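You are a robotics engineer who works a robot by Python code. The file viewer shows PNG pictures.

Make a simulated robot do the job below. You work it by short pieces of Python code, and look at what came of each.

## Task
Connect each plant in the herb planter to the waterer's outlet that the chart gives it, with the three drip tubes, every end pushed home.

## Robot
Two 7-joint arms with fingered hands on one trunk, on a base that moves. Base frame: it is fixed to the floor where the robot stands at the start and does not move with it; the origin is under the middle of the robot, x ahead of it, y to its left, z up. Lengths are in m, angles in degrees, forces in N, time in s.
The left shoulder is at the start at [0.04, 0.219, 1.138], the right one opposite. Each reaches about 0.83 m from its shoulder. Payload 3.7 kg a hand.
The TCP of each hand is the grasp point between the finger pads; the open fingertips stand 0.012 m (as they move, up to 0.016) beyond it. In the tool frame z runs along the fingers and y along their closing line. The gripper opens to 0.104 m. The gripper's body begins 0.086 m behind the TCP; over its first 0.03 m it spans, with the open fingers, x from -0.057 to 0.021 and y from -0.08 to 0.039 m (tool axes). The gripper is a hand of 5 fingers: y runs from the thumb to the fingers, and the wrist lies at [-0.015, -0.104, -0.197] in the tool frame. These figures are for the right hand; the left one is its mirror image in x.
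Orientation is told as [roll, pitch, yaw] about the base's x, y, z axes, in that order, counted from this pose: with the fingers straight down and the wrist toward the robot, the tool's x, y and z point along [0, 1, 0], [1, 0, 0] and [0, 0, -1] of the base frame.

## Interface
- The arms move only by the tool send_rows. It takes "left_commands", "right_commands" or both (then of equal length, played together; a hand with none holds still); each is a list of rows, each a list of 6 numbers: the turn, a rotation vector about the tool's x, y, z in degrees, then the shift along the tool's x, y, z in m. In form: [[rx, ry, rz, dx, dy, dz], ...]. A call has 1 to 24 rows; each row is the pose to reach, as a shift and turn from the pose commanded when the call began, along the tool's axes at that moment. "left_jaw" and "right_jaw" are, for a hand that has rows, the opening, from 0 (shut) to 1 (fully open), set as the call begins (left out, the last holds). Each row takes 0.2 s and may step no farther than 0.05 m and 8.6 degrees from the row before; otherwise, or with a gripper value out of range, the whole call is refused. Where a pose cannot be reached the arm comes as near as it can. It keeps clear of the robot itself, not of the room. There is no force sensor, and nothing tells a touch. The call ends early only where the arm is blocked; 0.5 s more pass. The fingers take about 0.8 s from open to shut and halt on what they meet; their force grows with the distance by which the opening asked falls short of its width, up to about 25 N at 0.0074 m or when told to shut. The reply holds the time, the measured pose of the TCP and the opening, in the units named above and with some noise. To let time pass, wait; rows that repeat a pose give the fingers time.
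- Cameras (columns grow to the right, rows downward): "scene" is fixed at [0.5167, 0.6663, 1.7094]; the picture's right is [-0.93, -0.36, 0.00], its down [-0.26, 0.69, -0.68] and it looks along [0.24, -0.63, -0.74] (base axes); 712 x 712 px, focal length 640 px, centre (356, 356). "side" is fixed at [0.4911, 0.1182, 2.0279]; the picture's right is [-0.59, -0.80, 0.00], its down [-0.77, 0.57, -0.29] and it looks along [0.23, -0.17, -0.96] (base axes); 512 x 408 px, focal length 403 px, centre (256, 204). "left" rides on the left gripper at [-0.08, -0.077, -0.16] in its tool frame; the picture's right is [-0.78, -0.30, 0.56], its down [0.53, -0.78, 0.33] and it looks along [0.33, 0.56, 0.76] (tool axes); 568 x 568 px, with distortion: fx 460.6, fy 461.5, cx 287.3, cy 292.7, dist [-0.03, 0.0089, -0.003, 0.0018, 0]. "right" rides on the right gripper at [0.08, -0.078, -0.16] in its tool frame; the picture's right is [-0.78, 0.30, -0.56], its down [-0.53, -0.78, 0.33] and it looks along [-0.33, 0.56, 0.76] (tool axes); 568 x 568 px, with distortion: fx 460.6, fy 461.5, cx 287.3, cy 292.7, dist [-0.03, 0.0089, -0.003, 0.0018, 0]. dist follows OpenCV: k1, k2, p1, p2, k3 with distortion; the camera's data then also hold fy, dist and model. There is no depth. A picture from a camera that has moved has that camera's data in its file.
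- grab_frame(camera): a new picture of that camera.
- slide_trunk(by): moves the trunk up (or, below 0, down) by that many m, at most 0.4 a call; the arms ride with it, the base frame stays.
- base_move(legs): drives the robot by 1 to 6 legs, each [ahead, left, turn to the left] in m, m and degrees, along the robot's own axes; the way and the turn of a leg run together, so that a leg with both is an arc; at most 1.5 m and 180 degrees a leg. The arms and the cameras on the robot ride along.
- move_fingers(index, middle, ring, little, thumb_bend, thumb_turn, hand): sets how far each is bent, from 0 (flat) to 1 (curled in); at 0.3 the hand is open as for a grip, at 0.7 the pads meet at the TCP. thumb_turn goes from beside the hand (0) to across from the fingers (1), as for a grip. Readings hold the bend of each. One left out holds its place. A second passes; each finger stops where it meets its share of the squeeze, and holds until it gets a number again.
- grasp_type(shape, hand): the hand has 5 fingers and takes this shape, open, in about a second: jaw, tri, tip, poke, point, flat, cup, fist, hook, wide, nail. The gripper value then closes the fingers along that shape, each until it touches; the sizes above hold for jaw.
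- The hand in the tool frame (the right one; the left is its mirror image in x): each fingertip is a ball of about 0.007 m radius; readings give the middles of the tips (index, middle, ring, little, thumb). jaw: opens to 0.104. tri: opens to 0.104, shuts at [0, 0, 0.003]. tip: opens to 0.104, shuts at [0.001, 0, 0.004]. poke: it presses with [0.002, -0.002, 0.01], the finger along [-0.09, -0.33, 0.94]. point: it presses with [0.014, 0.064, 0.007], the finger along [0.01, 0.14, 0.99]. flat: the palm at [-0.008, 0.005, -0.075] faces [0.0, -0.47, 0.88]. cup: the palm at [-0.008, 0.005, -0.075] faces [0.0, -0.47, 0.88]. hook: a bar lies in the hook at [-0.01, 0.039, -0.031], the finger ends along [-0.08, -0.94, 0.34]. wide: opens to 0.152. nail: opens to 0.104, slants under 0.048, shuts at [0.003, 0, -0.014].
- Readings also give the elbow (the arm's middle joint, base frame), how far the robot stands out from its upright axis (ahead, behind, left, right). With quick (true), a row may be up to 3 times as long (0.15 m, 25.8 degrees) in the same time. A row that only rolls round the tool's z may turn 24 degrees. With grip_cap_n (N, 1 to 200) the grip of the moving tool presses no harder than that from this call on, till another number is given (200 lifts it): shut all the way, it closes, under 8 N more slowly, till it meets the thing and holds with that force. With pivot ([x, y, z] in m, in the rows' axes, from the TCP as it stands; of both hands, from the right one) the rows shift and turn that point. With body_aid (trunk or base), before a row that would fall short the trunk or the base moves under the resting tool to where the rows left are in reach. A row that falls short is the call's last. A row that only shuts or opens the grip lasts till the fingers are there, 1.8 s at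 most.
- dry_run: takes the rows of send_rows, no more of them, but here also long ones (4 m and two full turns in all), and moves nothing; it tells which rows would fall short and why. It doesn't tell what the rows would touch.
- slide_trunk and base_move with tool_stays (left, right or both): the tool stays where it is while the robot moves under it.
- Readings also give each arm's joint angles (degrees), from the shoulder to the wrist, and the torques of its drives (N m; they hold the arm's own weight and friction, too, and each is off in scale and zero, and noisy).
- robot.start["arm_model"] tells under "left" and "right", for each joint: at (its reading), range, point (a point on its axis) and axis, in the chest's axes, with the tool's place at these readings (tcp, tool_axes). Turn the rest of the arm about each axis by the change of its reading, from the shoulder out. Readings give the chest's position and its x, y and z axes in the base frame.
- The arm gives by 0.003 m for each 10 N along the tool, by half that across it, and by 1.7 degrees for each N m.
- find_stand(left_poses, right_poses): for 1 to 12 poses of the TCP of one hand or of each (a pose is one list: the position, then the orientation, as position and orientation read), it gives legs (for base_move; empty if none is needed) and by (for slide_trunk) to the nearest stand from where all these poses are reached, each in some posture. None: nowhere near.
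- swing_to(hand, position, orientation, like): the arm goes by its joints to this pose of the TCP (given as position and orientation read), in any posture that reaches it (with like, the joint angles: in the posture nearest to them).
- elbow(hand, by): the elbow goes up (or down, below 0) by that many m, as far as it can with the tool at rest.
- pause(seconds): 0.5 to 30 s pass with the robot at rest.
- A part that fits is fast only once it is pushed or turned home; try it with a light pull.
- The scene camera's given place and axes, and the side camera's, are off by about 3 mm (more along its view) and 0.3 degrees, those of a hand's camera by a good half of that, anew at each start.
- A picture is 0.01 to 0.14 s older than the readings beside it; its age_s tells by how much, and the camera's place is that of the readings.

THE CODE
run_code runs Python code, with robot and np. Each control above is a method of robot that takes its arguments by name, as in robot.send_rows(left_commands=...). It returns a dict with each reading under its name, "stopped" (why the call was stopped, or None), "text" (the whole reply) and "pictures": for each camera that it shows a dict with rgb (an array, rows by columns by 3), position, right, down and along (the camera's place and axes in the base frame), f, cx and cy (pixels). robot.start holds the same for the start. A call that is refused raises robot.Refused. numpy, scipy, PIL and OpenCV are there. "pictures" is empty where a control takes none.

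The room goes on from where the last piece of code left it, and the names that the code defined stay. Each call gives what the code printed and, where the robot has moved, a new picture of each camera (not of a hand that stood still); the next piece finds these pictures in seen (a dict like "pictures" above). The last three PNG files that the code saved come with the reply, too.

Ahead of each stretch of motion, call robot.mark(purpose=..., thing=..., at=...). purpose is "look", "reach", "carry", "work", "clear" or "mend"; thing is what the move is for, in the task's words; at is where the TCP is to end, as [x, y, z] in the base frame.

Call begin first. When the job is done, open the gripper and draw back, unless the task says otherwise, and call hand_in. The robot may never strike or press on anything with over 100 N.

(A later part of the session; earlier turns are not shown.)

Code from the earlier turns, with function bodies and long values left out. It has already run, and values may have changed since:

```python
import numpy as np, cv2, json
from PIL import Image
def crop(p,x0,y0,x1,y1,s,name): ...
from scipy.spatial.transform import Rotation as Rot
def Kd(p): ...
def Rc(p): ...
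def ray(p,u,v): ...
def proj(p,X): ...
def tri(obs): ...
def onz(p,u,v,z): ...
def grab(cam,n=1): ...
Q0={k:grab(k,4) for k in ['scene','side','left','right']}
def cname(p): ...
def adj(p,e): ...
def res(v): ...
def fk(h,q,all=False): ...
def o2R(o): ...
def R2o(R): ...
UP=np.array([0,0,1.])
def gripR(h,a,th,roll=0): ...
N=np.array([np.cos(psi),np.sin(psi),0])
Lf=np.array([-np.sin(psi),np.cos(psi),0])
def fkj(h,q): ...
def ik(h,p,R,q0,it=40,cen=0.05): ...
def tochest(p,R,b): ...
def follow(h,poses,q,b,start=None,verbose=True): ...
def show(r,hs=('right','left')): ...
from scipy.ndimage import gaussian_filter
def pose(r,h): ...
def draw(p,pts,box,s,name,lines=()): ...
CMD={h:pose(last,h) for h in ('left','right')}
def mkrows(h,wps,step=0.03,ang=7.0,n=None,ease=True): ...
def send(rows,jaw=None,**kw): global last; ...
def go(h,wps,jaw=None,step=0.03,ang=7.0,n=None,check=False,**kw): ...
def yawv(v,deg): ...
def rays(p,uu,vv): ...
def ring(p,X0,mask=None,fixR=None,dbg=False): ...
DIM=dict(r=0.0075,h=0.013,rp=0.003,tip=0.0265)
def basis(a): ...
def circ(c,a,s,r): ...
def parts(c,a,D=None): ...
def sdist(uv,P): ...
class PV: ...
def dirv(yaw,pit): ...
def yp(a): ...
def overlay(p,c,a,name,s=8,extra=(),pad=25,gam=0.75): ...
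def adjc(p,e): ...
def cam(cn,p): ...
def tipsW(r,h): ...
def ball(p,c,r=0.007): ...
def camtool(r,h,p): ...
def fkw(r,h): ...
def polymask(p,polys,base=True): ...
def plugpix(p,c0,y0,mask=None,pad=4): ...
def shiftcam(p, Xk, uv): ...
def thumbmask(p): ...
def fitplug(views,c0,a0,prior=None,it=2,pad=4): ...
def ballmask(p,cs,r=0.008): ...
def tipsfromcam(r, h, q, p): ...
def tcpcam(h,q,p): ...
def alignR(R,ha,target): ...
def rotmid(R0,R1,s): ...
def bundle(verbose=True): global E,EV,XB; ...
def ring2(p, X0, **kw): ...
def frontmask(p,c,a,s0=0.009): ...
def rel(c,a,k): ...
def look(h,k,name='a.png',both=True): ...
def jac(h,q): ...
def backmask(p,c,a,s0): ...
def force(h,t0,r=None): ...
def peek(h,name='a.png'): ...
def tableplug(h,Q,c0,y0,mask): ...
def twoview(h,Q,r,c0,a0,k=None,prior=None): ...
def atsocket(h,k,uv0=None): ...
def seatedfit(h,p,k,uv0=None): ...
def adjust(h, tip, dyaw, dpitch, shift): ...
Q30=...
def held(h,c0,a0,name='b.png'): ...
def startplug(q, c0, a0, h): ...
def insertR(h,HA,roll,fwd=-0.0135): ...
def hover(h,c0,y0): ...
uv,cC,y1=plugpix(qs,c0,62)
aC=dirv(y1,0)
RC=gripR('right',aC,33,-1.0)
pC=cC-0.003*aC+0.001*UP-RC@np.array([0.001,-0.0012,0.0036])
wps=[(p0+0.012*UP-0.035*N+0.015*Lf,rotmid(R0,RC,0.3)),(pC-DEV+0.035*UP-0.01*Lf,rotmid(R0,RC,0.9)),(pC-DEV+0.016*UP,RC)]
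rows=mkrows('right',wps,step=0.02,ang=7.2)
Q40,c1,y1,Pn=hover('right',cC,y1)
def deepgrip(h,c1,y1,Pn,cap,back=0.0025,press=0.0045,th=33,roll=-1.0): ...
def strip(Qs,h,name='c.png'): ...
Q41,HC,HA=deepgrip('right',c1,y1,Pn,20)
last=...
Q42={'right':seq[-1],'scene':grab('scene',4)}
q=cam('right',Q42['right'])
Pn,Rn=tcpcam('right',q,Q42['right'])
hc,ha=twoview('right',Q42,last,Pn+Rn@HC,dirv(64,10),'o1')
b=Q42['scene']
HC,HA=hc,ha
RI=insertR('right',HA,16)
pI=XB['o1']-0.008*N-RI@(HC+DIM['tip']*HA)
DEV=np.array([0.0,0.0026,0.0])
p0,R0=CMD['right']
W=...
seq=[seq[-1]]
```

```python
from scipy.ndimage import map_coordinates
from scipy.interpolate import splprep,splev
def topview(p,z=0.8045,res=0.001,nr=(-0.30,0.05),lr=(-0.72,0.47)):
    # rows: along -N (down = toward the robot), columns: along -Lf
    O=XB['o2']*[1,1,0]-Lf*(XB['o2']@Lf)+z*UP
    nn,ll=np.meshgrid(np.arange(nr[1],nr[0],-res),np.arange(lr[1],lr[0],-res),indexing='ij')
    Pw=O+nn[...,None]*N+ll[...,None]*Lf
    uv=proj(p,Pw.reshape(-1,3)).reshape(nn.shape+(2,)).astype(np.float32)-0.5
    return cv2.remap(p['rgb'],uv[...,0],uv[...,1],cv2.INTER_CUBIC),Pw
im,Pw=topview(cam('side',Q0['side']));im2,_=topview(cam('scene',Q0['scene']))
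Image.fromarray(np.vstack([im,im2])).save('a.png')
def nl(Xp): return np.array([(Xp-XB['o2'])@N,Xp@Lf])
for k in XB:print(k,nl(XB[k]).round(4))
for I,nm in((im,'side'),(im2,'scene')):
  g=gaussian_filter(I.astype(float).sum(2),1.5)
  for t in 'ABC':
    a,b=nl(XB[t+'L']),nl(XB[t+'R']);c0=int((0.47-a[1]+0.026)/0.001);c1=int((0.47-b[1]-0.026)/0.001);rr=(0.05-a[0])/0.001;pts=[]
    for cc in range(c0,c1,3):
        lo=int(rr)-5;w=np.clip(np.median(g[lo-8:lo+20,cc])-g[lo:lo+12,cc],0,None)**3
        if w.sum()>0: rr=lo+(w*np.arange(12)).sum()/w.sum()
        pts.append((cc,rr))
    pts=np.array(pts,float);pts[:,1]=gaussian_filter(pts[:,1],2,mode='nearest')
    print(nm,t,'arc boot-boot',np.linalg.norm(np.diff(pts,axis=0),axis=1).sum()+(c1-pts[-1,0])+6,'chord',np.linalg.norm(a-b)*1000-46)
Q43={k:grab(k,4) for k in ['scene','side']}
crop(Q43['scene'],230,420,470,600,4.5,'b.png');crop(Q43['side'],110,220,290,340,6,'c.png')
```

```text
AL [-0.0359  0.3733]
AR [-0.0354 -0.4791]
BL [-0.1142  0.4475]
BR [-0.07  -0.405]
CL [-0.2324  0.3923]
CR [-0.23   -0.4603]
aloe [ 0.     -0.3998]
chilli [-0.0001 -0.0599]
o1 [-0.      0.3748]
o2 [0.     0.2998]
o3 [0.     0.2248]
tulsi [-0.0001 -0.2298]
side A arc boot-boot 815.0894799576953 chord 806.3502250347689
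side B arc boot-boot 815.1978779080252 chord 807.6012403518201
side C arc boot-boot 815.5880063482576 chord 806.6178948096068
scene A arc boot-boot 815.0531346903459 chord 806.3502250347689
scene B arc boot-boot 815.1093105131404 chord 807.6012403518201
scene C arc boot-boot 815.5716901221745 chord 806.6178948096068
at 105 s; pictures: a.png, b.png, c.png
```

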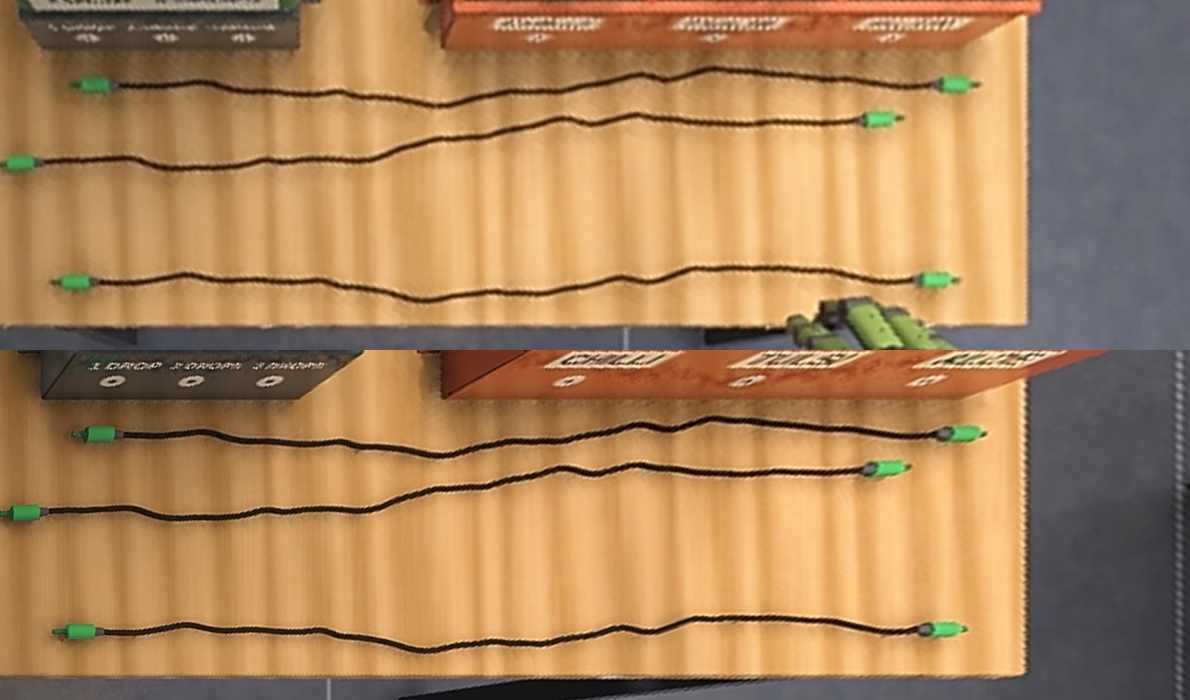

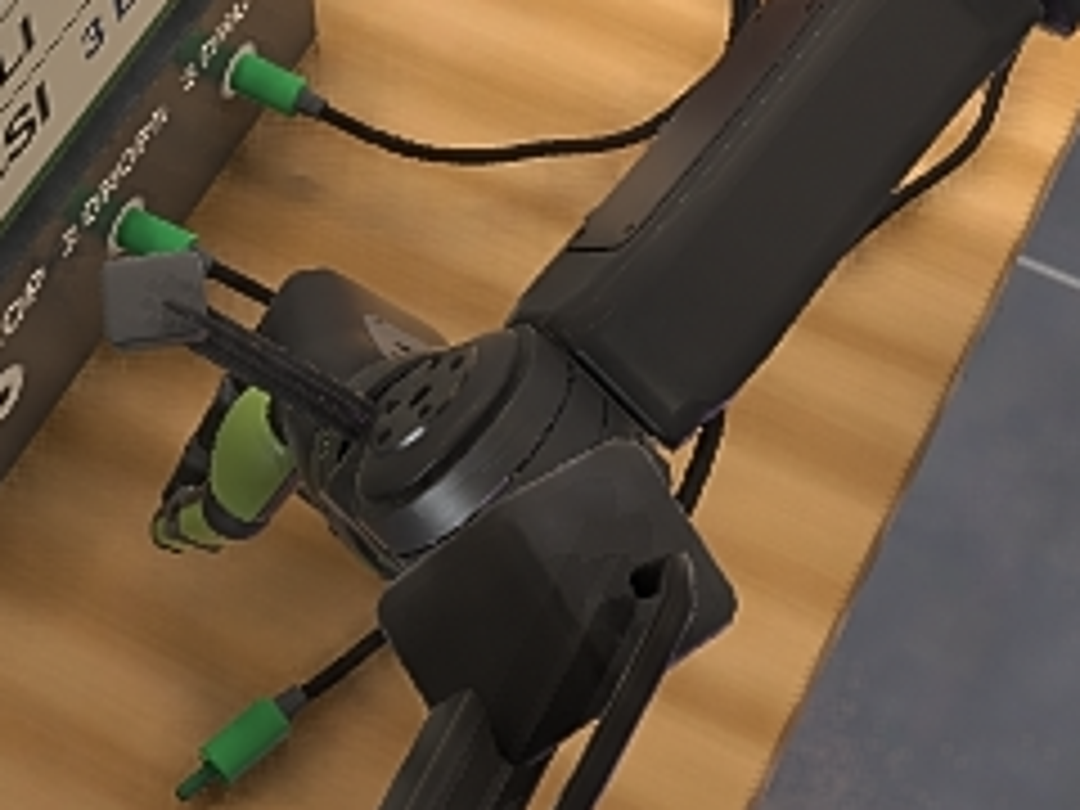

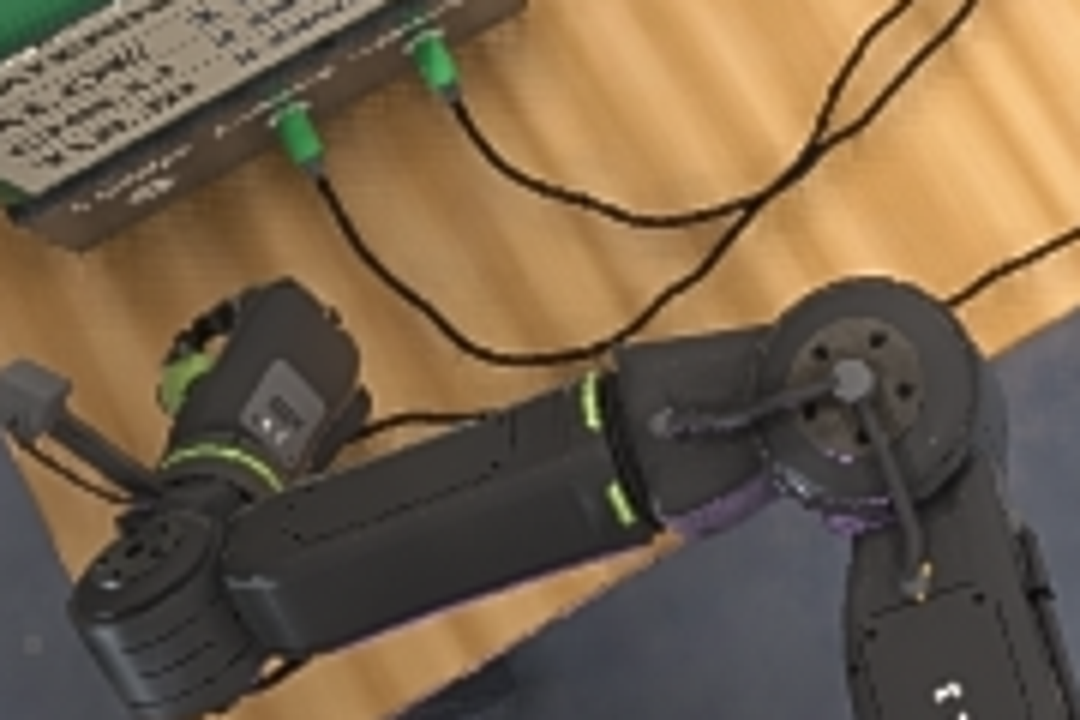

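```python
qs=cam('scene',Q43['scene'])
c0=onz(qs,230+245/4.5,420+740/4.5,0.809);uv,cC,y1=plugpix(qs,c0,64);print(cC,y1)
aC=dirv(y1,0);RC=gripR('right',aC,30,0)
DEV=np.array([0.0,0.003,0.0])
PN=np.array([0.002,0,-0.008])
pC=cC-0.003*aC-RC@PN
robot.mark(purpose='mend',thing='dropped waterer end of the front drip tube',at=pC.tolist())
r=robot.grasp_type(shape='nail',hand='right');last=r;show(r,['right'])
p0,R0=CMD['right']
wps=[(pC-DEV+0.048*UP-0.008*Lf,rotmid(R0,RC,0.75)),(pC-DEV+0.028*UP,RC)]
rows=mkrows('right',wps,step=0.02,ang=7.2)
r=send({'right':rows},{'right':0.25},grip_cap_n=5);show(r,['right'])
Q44={k:grab(k,3) for k in ['scene','right']}
b=Q44['scene'];Image.fromarray((255*(b['rgb']/255.)**0.6).astype(np.uint8)).crop((245,495,355,605)).resize((1100,1100),Image.LANCZOS).save('c.png')
crop(Q44['right'],180,270,400,490,5,'b.png')
```

```text
[0.7504 0.346  0.809 ] 63.63244253381307
t 105.5 stopped None base [0.2232, 0.4042, 0.7] chest [0.2214, 0.4046, 1.1392]
right [0.7894, 0.2969, 0.8506] [32.8, 11.8, -77.1] w 0.0956 nail q [77.8, 26.0, -94.6, 96.4, -139.3, 93.1, -14.3]
   tips [[-0.0001, 0.0549, 0.0044], [-0.0092, -0.0024, -0.047], [-0.0249, -0.0064, -0.0552], [-0.0364, -0.0087, -0.0616], [0.0007, -0.0547, 0.0035]] bend [0.32, 0.93, 0.95, 0.96, 0.33, 1.0]
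   tq [14.73, 0.16, 5.97, 0.53, -0.9, 0.28, 0.01]
right n 10 t 108.0 stopped None pos [0.7535 0.3432 0.8288] dev mm [ 3.4  0.9 -0.3] deg [-0.04 -0.31 -0.03] w 0.0274
   q [80.9, 34.7, -107.0, 108.5, -154.8, 63.9, -45.3] tq [13.4, 0.91, 6.36, 0.83, -0.85, 0.14, 0.02] tips [0.0017, 0.02, -0.0146] [0.0023, -0.0215, -0.0153] chest [0.2213, 0.4043, 1.1392]
t 108.0 stopped None base [0.2232, 0.4042, 0.7] chest [0.2213, 0.4043, 1.1392]
right [0.7535, 0.3432, 0.8288] [30.1, -0.3, -26.4] w 0.0274 nail q [80.9, 34.7, -107.0, 108.5, -154.8, 63.9, -45.3]
   tips [[0.0017, 0.02, -0.0146], [-0.0089, -0.0047, -0.047], [-0.0249, -0.0064, -0.0552], [-0.0362, -0.0078, -0.0614], [0.0023, -0.0215, -0.0153]] bend [0.71, 0.93, 0.95, 0.96, 0.5, 1.0]
   tq [13.4, 0.91, 6.36, 0.83, -0.85, 0.14, 0.02]
at 108 s; pictures: scene, right, side, c.png, b.png
```

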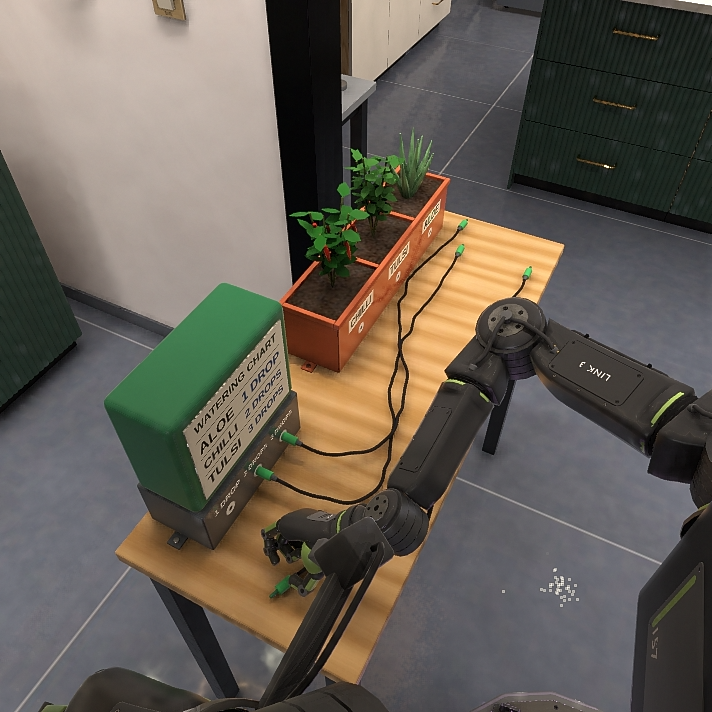

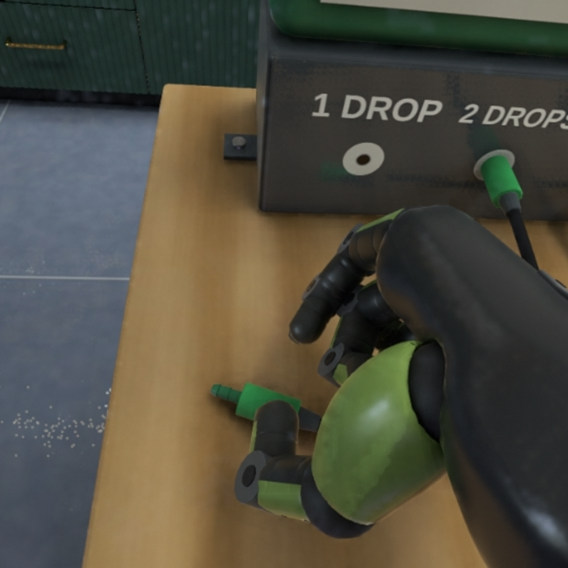

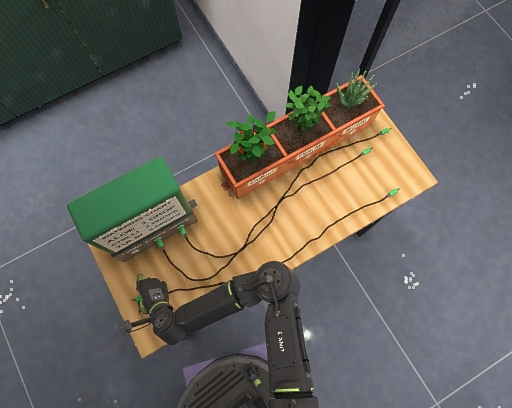

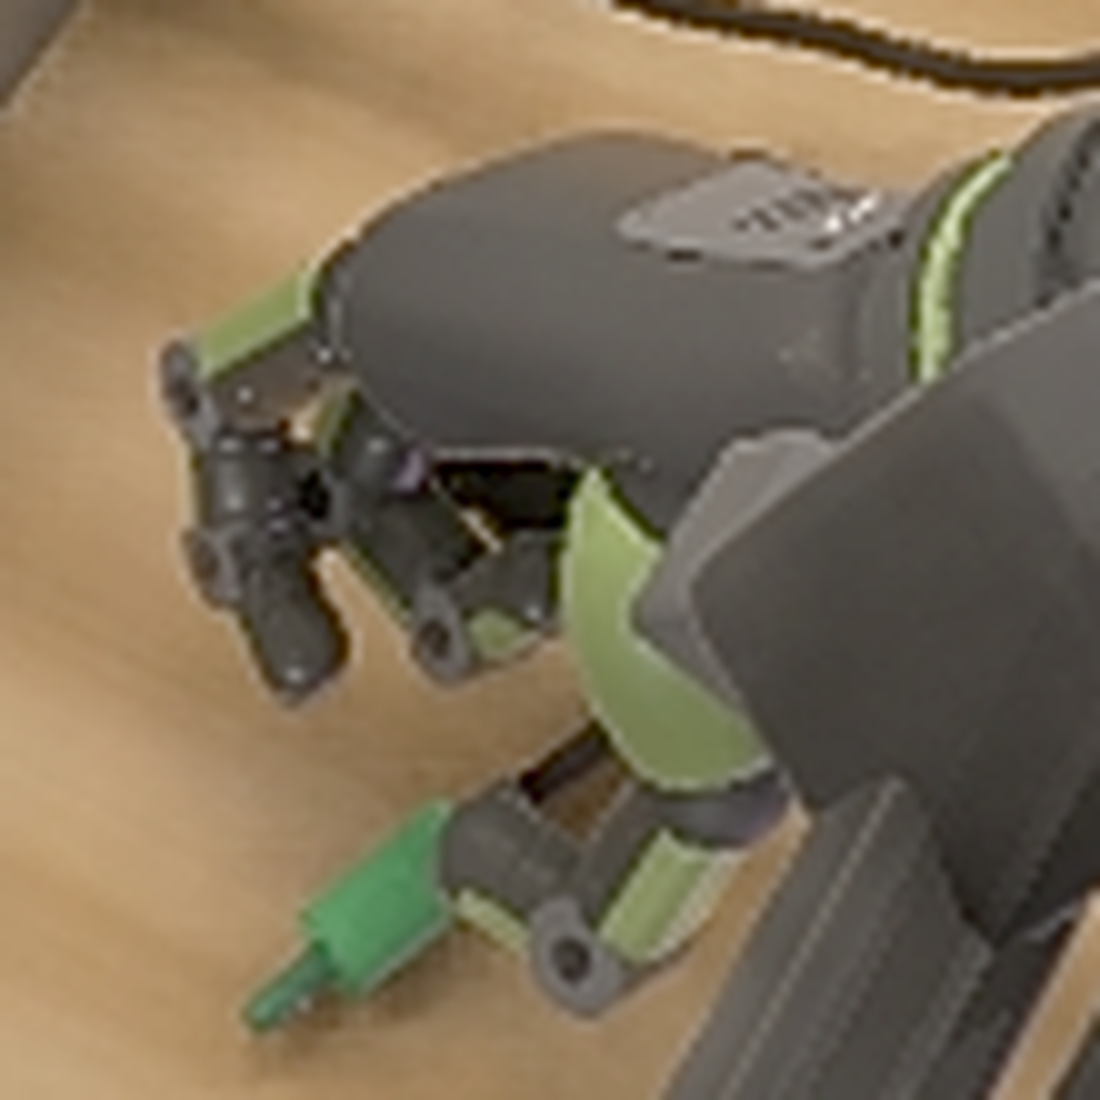

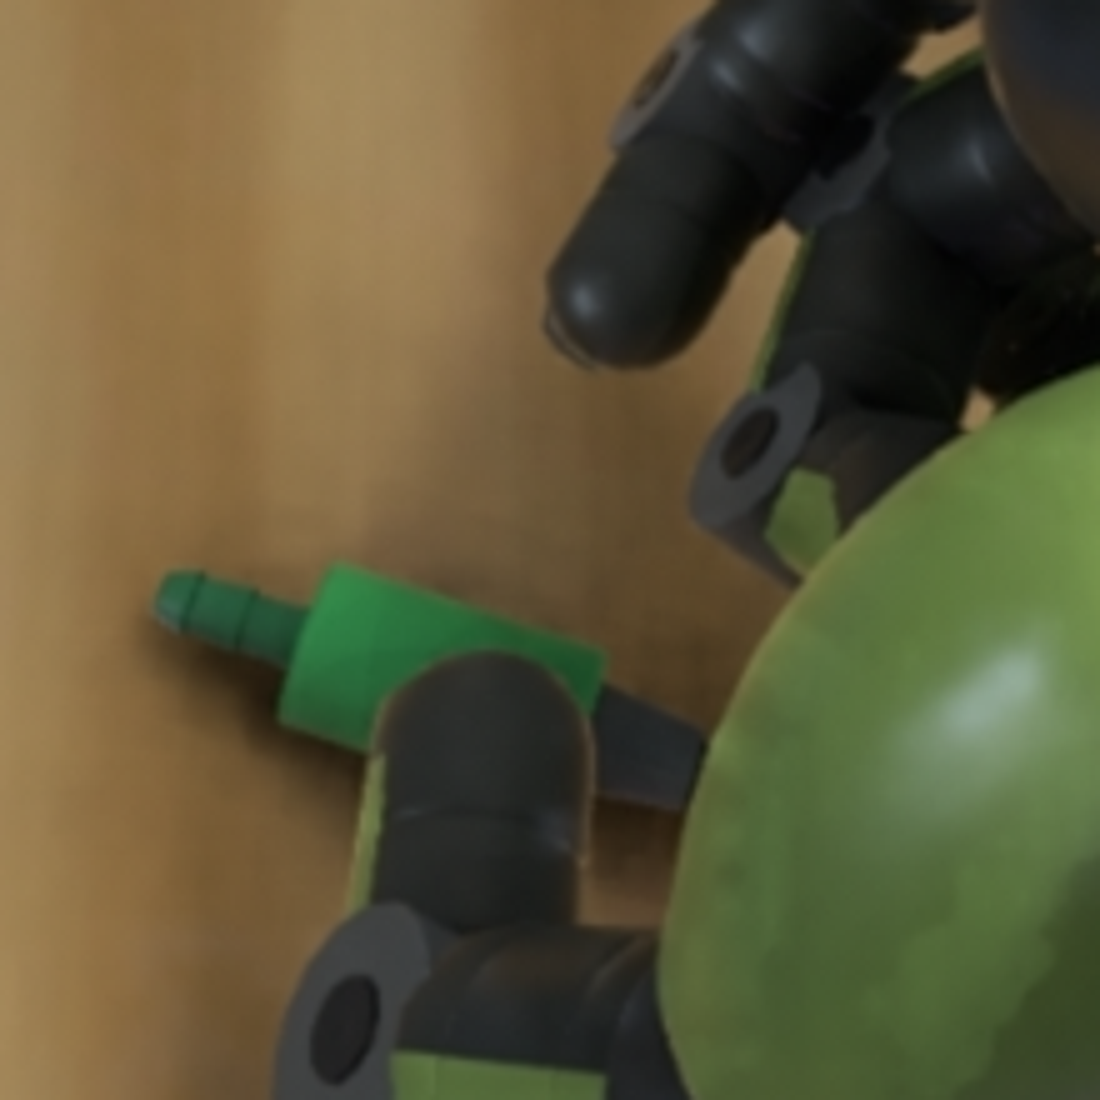

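```python
q=cam('right',Q44['right']);qs=cam('scene',Q44['scene']);Pn,Rn=tcpcam('right',q,Q44['right'])
for nm,a,b in (('mid DIP',(750,443),(437,638)),('thumb IP',(345,1028),(570,958)),('index DIP',(660,78),(205,555))):
    Xk,e=tri([(q,180+a[0]/5,270+a[1]/5),(qs,245+b[0]/10,495+b[1]/10)]);print(nm,Rn.T@(Xk-Pn)*1000,e)
T=tipsfromcam(last,'right',q,Q44['right'])
m=ballmask(q,[T[4]],0.0095)&polymask(q,[[(254,420),(262,402),(280,398),(298,408),(300,470),(250,470)]])
uv,c1,y1=plugpix(q,startplug(q,cC,aC,'right'),63.6,mask=m);print(c1,y1,Pn)
overlay(q,c1,dirv(y1,0),'a.png',extra=[ball(q,T[0]),ball(q,T[4])],pad=20)
overlay(qs,c1,dirv(y1,0),'b.png',extra=[ball(qs,t) for t in T],pad=10,s=14,gam=0.6)
```

```text
mid DIP [ -4.9069   6.9799 -27.0475] [0.3, 0.3]
thumb IP [  9.4026 -42.9193 -21.224 ] [1.0, 1.0]
index DIP [  5.7751  41.6999 -14.1818] [0.7, 0.7]
[0.7485 0.3461 0.809 ] 63.97047541062361 [0.7523 0.3437 0.8282]
at 108 s; pictures: a.png, b.png
```

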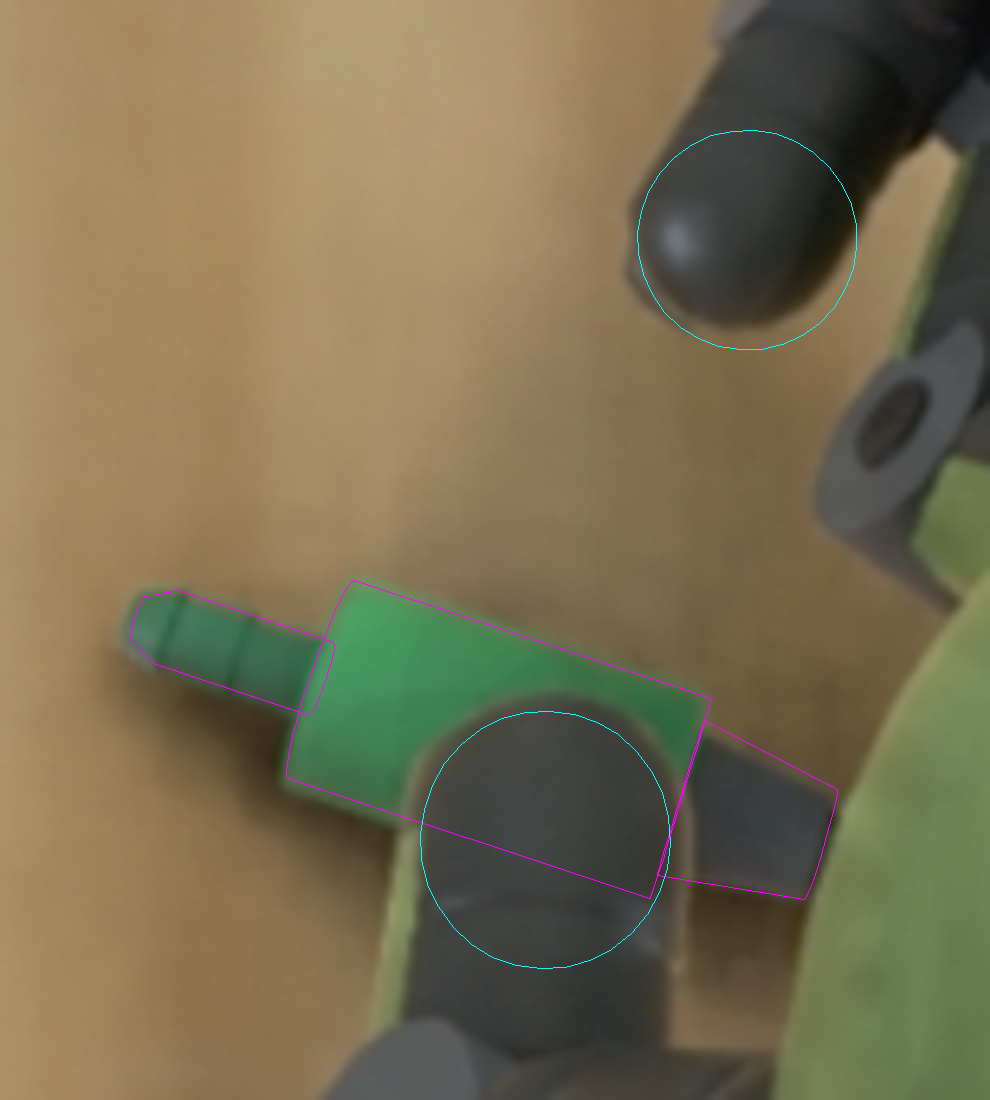

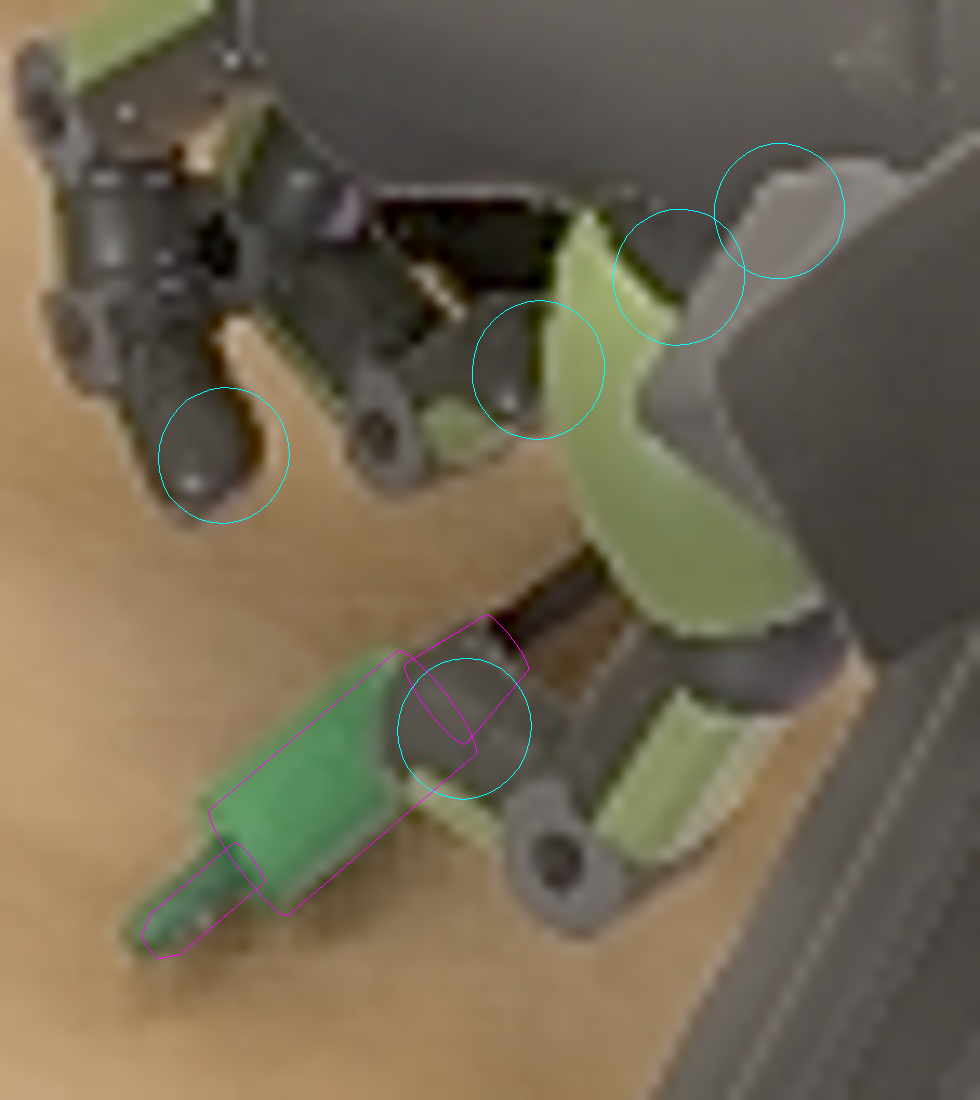

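```python
q=cam('right',Q44['right']);q=shiftcam(q,XB['o1'],ring2(q,XB['o1']))
I=q['rgb'].astype(float);G=I[...,0]-I[...,2]
pts=[]
for v in range(120,560,30):
    row=gaussian_filter(G[v-1:v+2].mean(0),0.7);x=np.argmax(row[60:200]>25)+60
    f=(25-row[x-1])/(row[x]-row[x-1]);pts.append(nl(onz(q,x-0.5+f,v+0.5,0.802)))
print(np.array(pts).round(4))
print(nl(c1))
crop(Q44['right'],60,380,160,480,8,'a.png')
crop(Q30['right'],0,370,120,490,8,'b.png')
```

```text
[[ 0.0868  0.4989]
 [ 0.0548  0.4986]
 [ 0.0261  0.4986]
 [ 0.0004  0.4986]
 [-0.0229  0.4987]
 [-0.044   0.4986]
 [-0.0634  0.4988]
 [-0.0811  0.4987]
 [-0.0975  0.4987]
 [-0.1126  0.4987]
 [-0.1267  0.4987]
 [-0.1398  0.4987]
 [-0.1521  0.4987]
 [-0.1635  0.4987]
 [-0.1743  0.4987]]
[-0.1253  0.4262]
at 108 s; pictures: a.png, b.png
```

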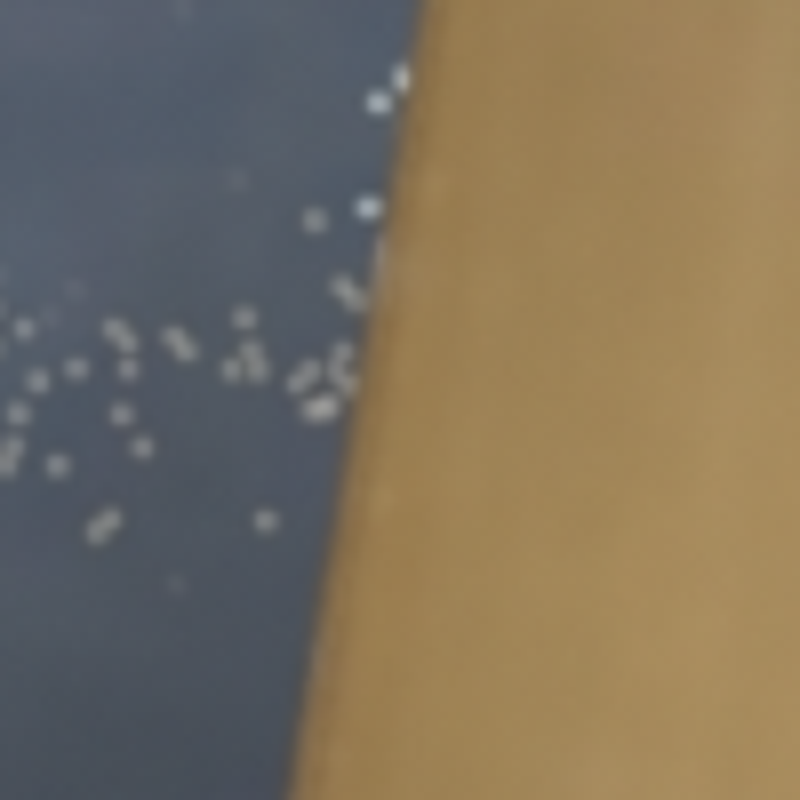

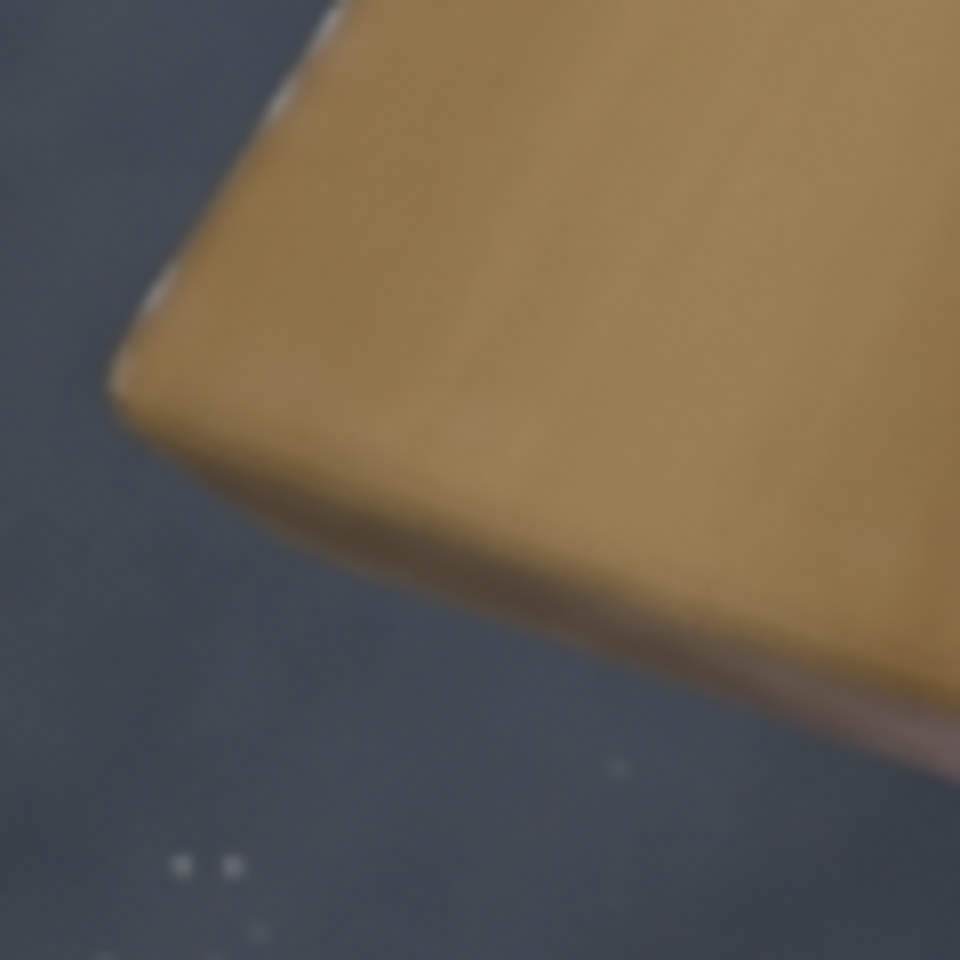

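```python
r=robot.grasp_type(shape='tip',hand='right');last=r
p=grab('right');Pn,Rn=tcpcam('right',cam('right',p),p)
aC=dirv(y1+1,0);RC=gripR('right',aC,33,-1.0)
tg=c1-0.002*aC+0.0008*UP-RC@np.array([0.001,-0.0012,0.0036]);print((tg-Pn)*1000)
p0,R0=CMD['right'];dl=tg-Pn;tq=np.array(last['right_joint torques'])
r=go('right',[(p0+dl*[1,1,0.1],RC),(p0+dl*[1,1,0.35],RC),(p0+dl,RC)],n=5,jaw=0.27,grip_cap_n=10);force('right',tq)
r=send({'right':np.zeros((1,6))},{'right':0.0},grip_cap_n=8);force('right',tq)
Q45,HC,HA=held('right',c1,aC,'a.png')
```

```text
[ -5.5419  -2.2032 -16.3284]
right n 5 t 110.4 stopped None pos [0.7463 0.3453 0.8124] dev mm [ 1.7  5.2 -0.3] deg [ 0.09 -0.04 -0.37] w 0.033
   q [77.7, 36.0, -108.4, 109.0, -162.3, 60.9, -40.9] tq [12.68, 0.07, 6.07, 0.95, -0.93, 0.16, 0.0] tips [0.0015, 0.0192, 0.004] [0.0005, -0.0265, 0.0031] chest [0.2214, 0.4043, 1.1407]
force n,l,up [-1.1 -0.9  0.6]
right n 1 t 111.9 stopped None pos [0.7464 0.3453 0.8124] dev mm [ 1.8  5.2 -0.3] deg [ 0.18 -0.09 -0.37] w 0.0077
   q [77.7, 36.0, -108.4, 109.0, -162.3, 61.0, -40.9] tq [12.85, 0.3, 5.85, 0.84, -0.81, 0.09, -0.04] tips [0.0011, 0.0056, 0.0038] [-0.0004, -0.0191, 0.0035] chest [0.2214, 0.4043, 1.1407]
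force n,l,up [-1.2 -0.7 -0.2]
plug [0.742  0.3499 0.8089] yaw 68.6 pitch 2.7 sd [0.11 0.06 0.19 0.34 0.71] tip [0.7517 0.3745 0.8101]
tips in plug frame (axial,left,up) mm [ -1.3 -11.7   2.3] [-1.1 13.   1.2]
in hand [ 0.5158 -6.186   5.764 ] [ 0.8606 -0.0662  0.5049]
at 112 s; pictures: scene, right, side, a.png
```

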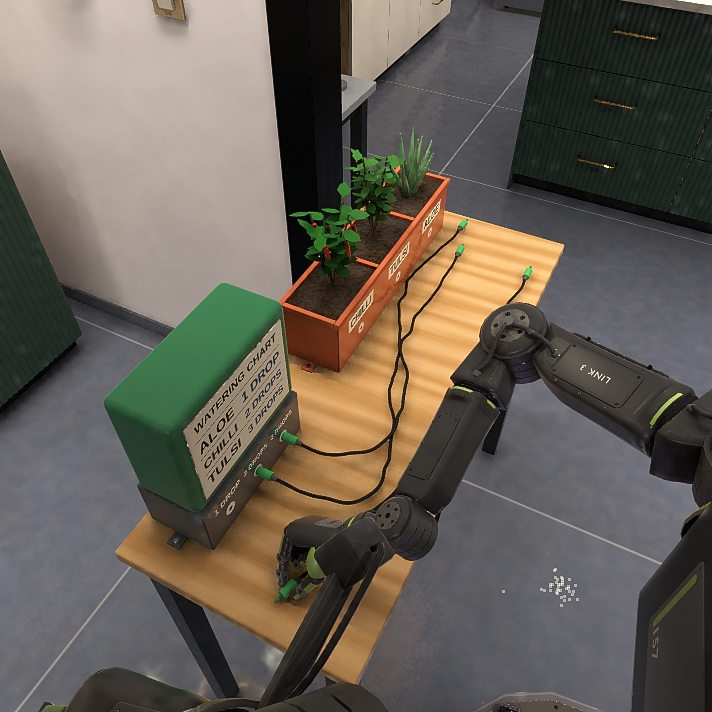

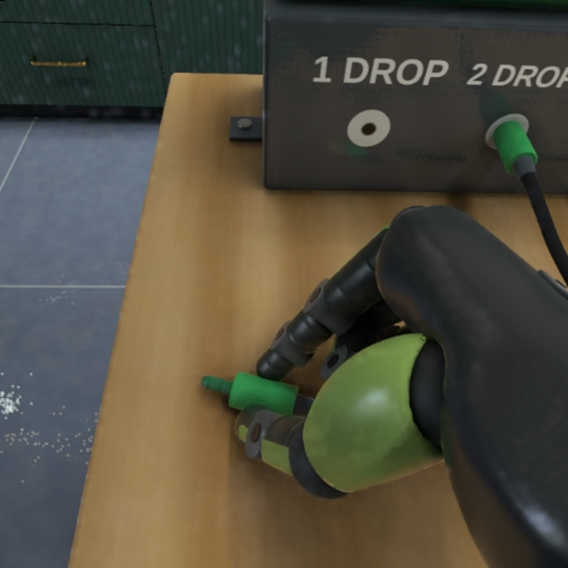

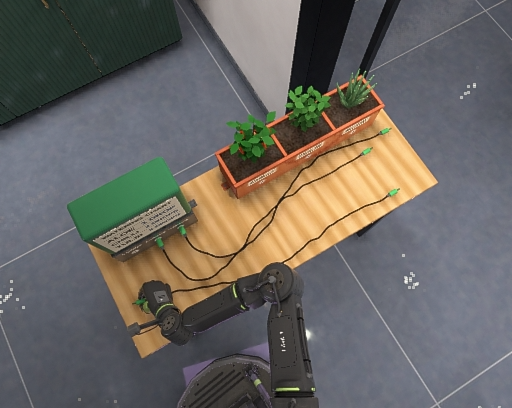

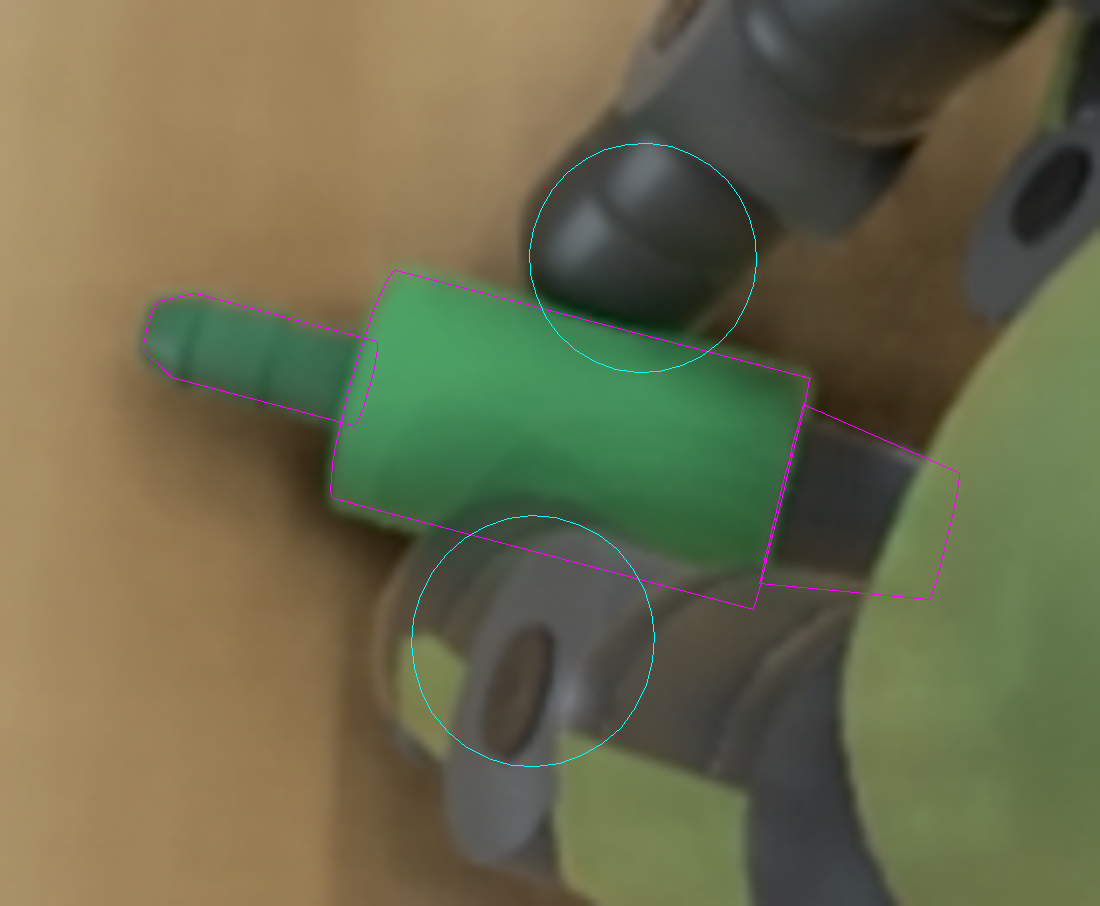

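```python
q=cam('right',Q45['right']);Pn,Rn=tcpcam('right',q,Q45['right']);cnow=Pn+Rn@HC;print(nl(cnow))
def fromnl(n,l,z): return XB['o2']*[1,1,0]-Lf*(XB['o2']@Lf)+n*N+l*Lf+z*UP
cE=fromnl(-0.126,0.5095,cnow[2]+0.0005)
Rw=Rot.from_euler('z',78-68.6,degrees=True).as_matrix()
p0,R0=CMD['right'];pE=p0+(cE-Rw@(cnow-Pn))-Pn;RE=Rw@R0
robot.mark(purpose='mend',thing='waterer end of the front drip tube, to the table edge for a deeper grip',at=pE.tolist())
wps=[(p0+(pE-p0)*0.1+0.003*UP,rotmid(R0,RE,0.1)),(p0+(pE-p0)*0.85+0.003*UP,rotmid(R0,RE,0.9)),(pE,RE)]
rows=mkrows('right',wps,step=0.012);print(len(rows))
d=robot.dry_run(right_commands=rows.tolist());print(d['text'])
if 'every row' in d['text']:
    r=send({'right':rows})
    Q46,hc,ha=held('right',cE,dirv(78,0),'a.png')
    Pn,Rn=tcpcam('right',cam('right',Q46['right']),Q46['right']);print(nl(Pn+Rn@hc))
```

```text
[-0.1322  0.4292]
9
every row is in reach
right fingertips at the last pose, as now bent (base frame): [[0.768, 0.425, 0.811], [0.748, 0.39, 0.852], [0.74, 0.373, 0.849], [0.735, 0.362, 0.848], [0.744, 0.429, 0.81]]
right n 9 t 114.2 stopped None pos [0.7621 0.4227 0.8127] dev mm [ 1.7  2.7 -0.5] deg [-0.12 -0.07 -0.37] w 0.0076
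   q [78.3, 25.0, -107.3, 98.8, -157.7, 54.4, -47.7] tq [14.28, 0.07, 6.51, 0.85, -1.02, 0.0, 0.06] tips [0.0011, 0.0056, 0.0038] [-0.0004, -0.0191, 0.0035] chest [0.2216, 0.4047, 1.1407]
plug [0.7576 0.4286 0.8094] yaw 77.1 pitch 3.7 sd [0.11 0.1  0.2  0.53 1.17] tip [0.7636 0.4543 0.8111]
tips in plug frame (axial,left,up) mm [ -0.8 -12.    3. ] [-1.  12.7  1.9]
in hand [-0.0438 -6.5169  6.2562] [ 0.8728 -0.0509  0.4854]
[-0.1253  0.5091]
at 114 s; pictures: scene, right, side, a.png
```

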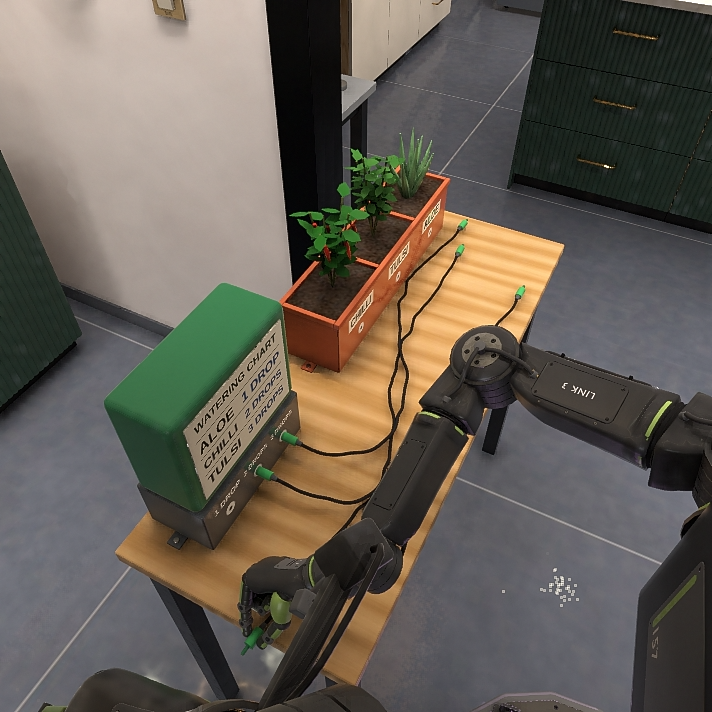

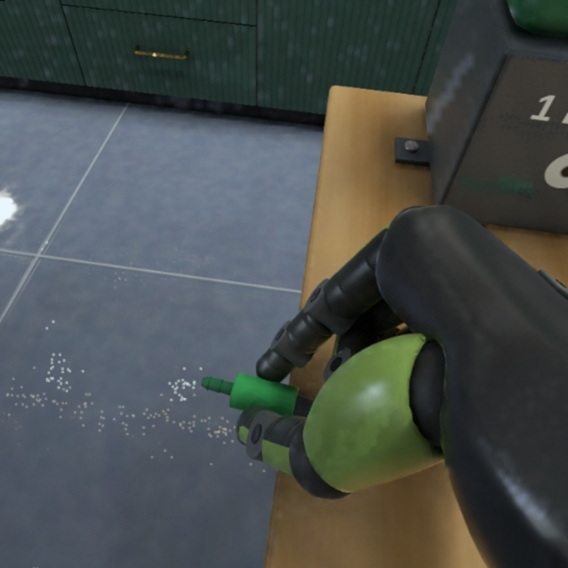

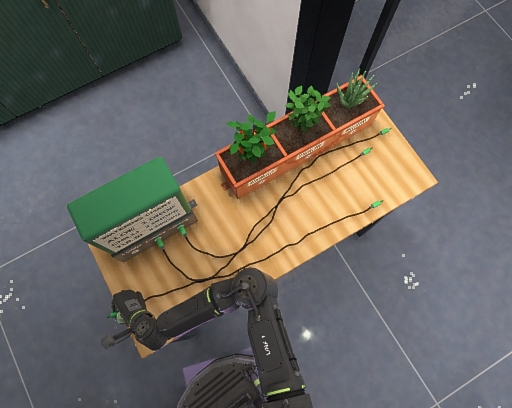

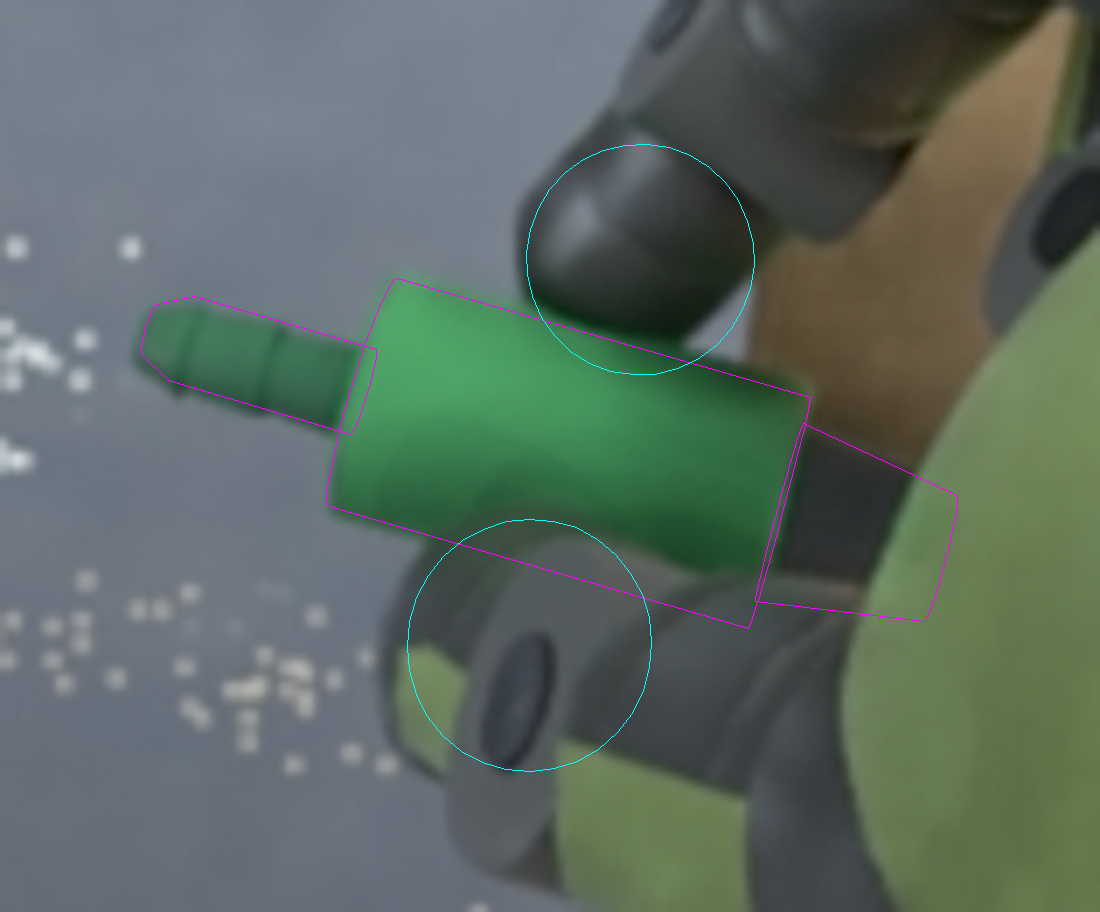

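```python
p0,R0=CMD['right']
rows=np.array([[0,0,0,0,0,0],[0,0,0,0,-0.0052,0]],float)
r=send({'right':rows},{'right':0.27})
Q47={k:grab(k,4) for k in ['scene','right']}
q=cam('right',Q47['right']);qs=cam('scene',Q47['scene']);T=tipsfromcam(last,'right',q,Q47['right'])
pl=[(304,409),(306,398),(312,388),(340,388),(340,470),(304,470)]
m=ballmask(q,[T[4]],0.0095)&polymask(q,[pl])
c0=startplug(q,Pn+Rn@hc,dirv(77,0),'right')
c1,a1=fitplug([(q,m,1),(qs,ballmask(qs,[T[4]],0.009),1)],c0,dirv(77,0),it=3)
B=np.array(basis(a1));print(nl(c1),'tips',((B@(T[0]-c1))*1000).round(1),((B@(T[4]-c1))*1000).round(1),nl(T[0]),nl(T[4]),T[0][2],T[4][2])
overlay(q,c1,a1,'a.png',extra=[ball(q,T[0]),ball(q,T[4])],pad=15)
overlay(qs,c1,a1,'b.png',extra=[ball(qs,T[0]),ball(qs,T[4])],pad=10,s=16)
```

```text
right n 2 t 115.7 stopped None pos [0.7574 0.4238 0.813 ] dev mm [ 2.   2.4 -0.2] deg [-0.12 -0.07 -0.37] w 0.0269
   q [78.2, 25.1, -107.3, 99.6, -158.2, 55.1, -47.3] tq [13.96, 0.42, 6.37, 0.32, -0.83, -0.07, -0.02] tips [-0.0002, 0.0209, 0.0046] [0.0002, -0.0221, 0.0032] chest [0.2215, 0.4047, 1.1407]
plug [0.7581 0.4271 0.8076] yaw 75.7 pitch 1.5 sd [0.23 0.06 0.49 0.49 1.04] tip [0.7646 0.4527 0.8083]
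[-0.1247  0.5077] tips [ -1.2 -21.4   1.8] [-0.4 21.6  2.3] [-0.1037  0.5035] [-0.1462  0.5102] 0.8093696894447385 0.8099393344617987
at 116 s; pictures: scene, right, side, a.png, b.png
```

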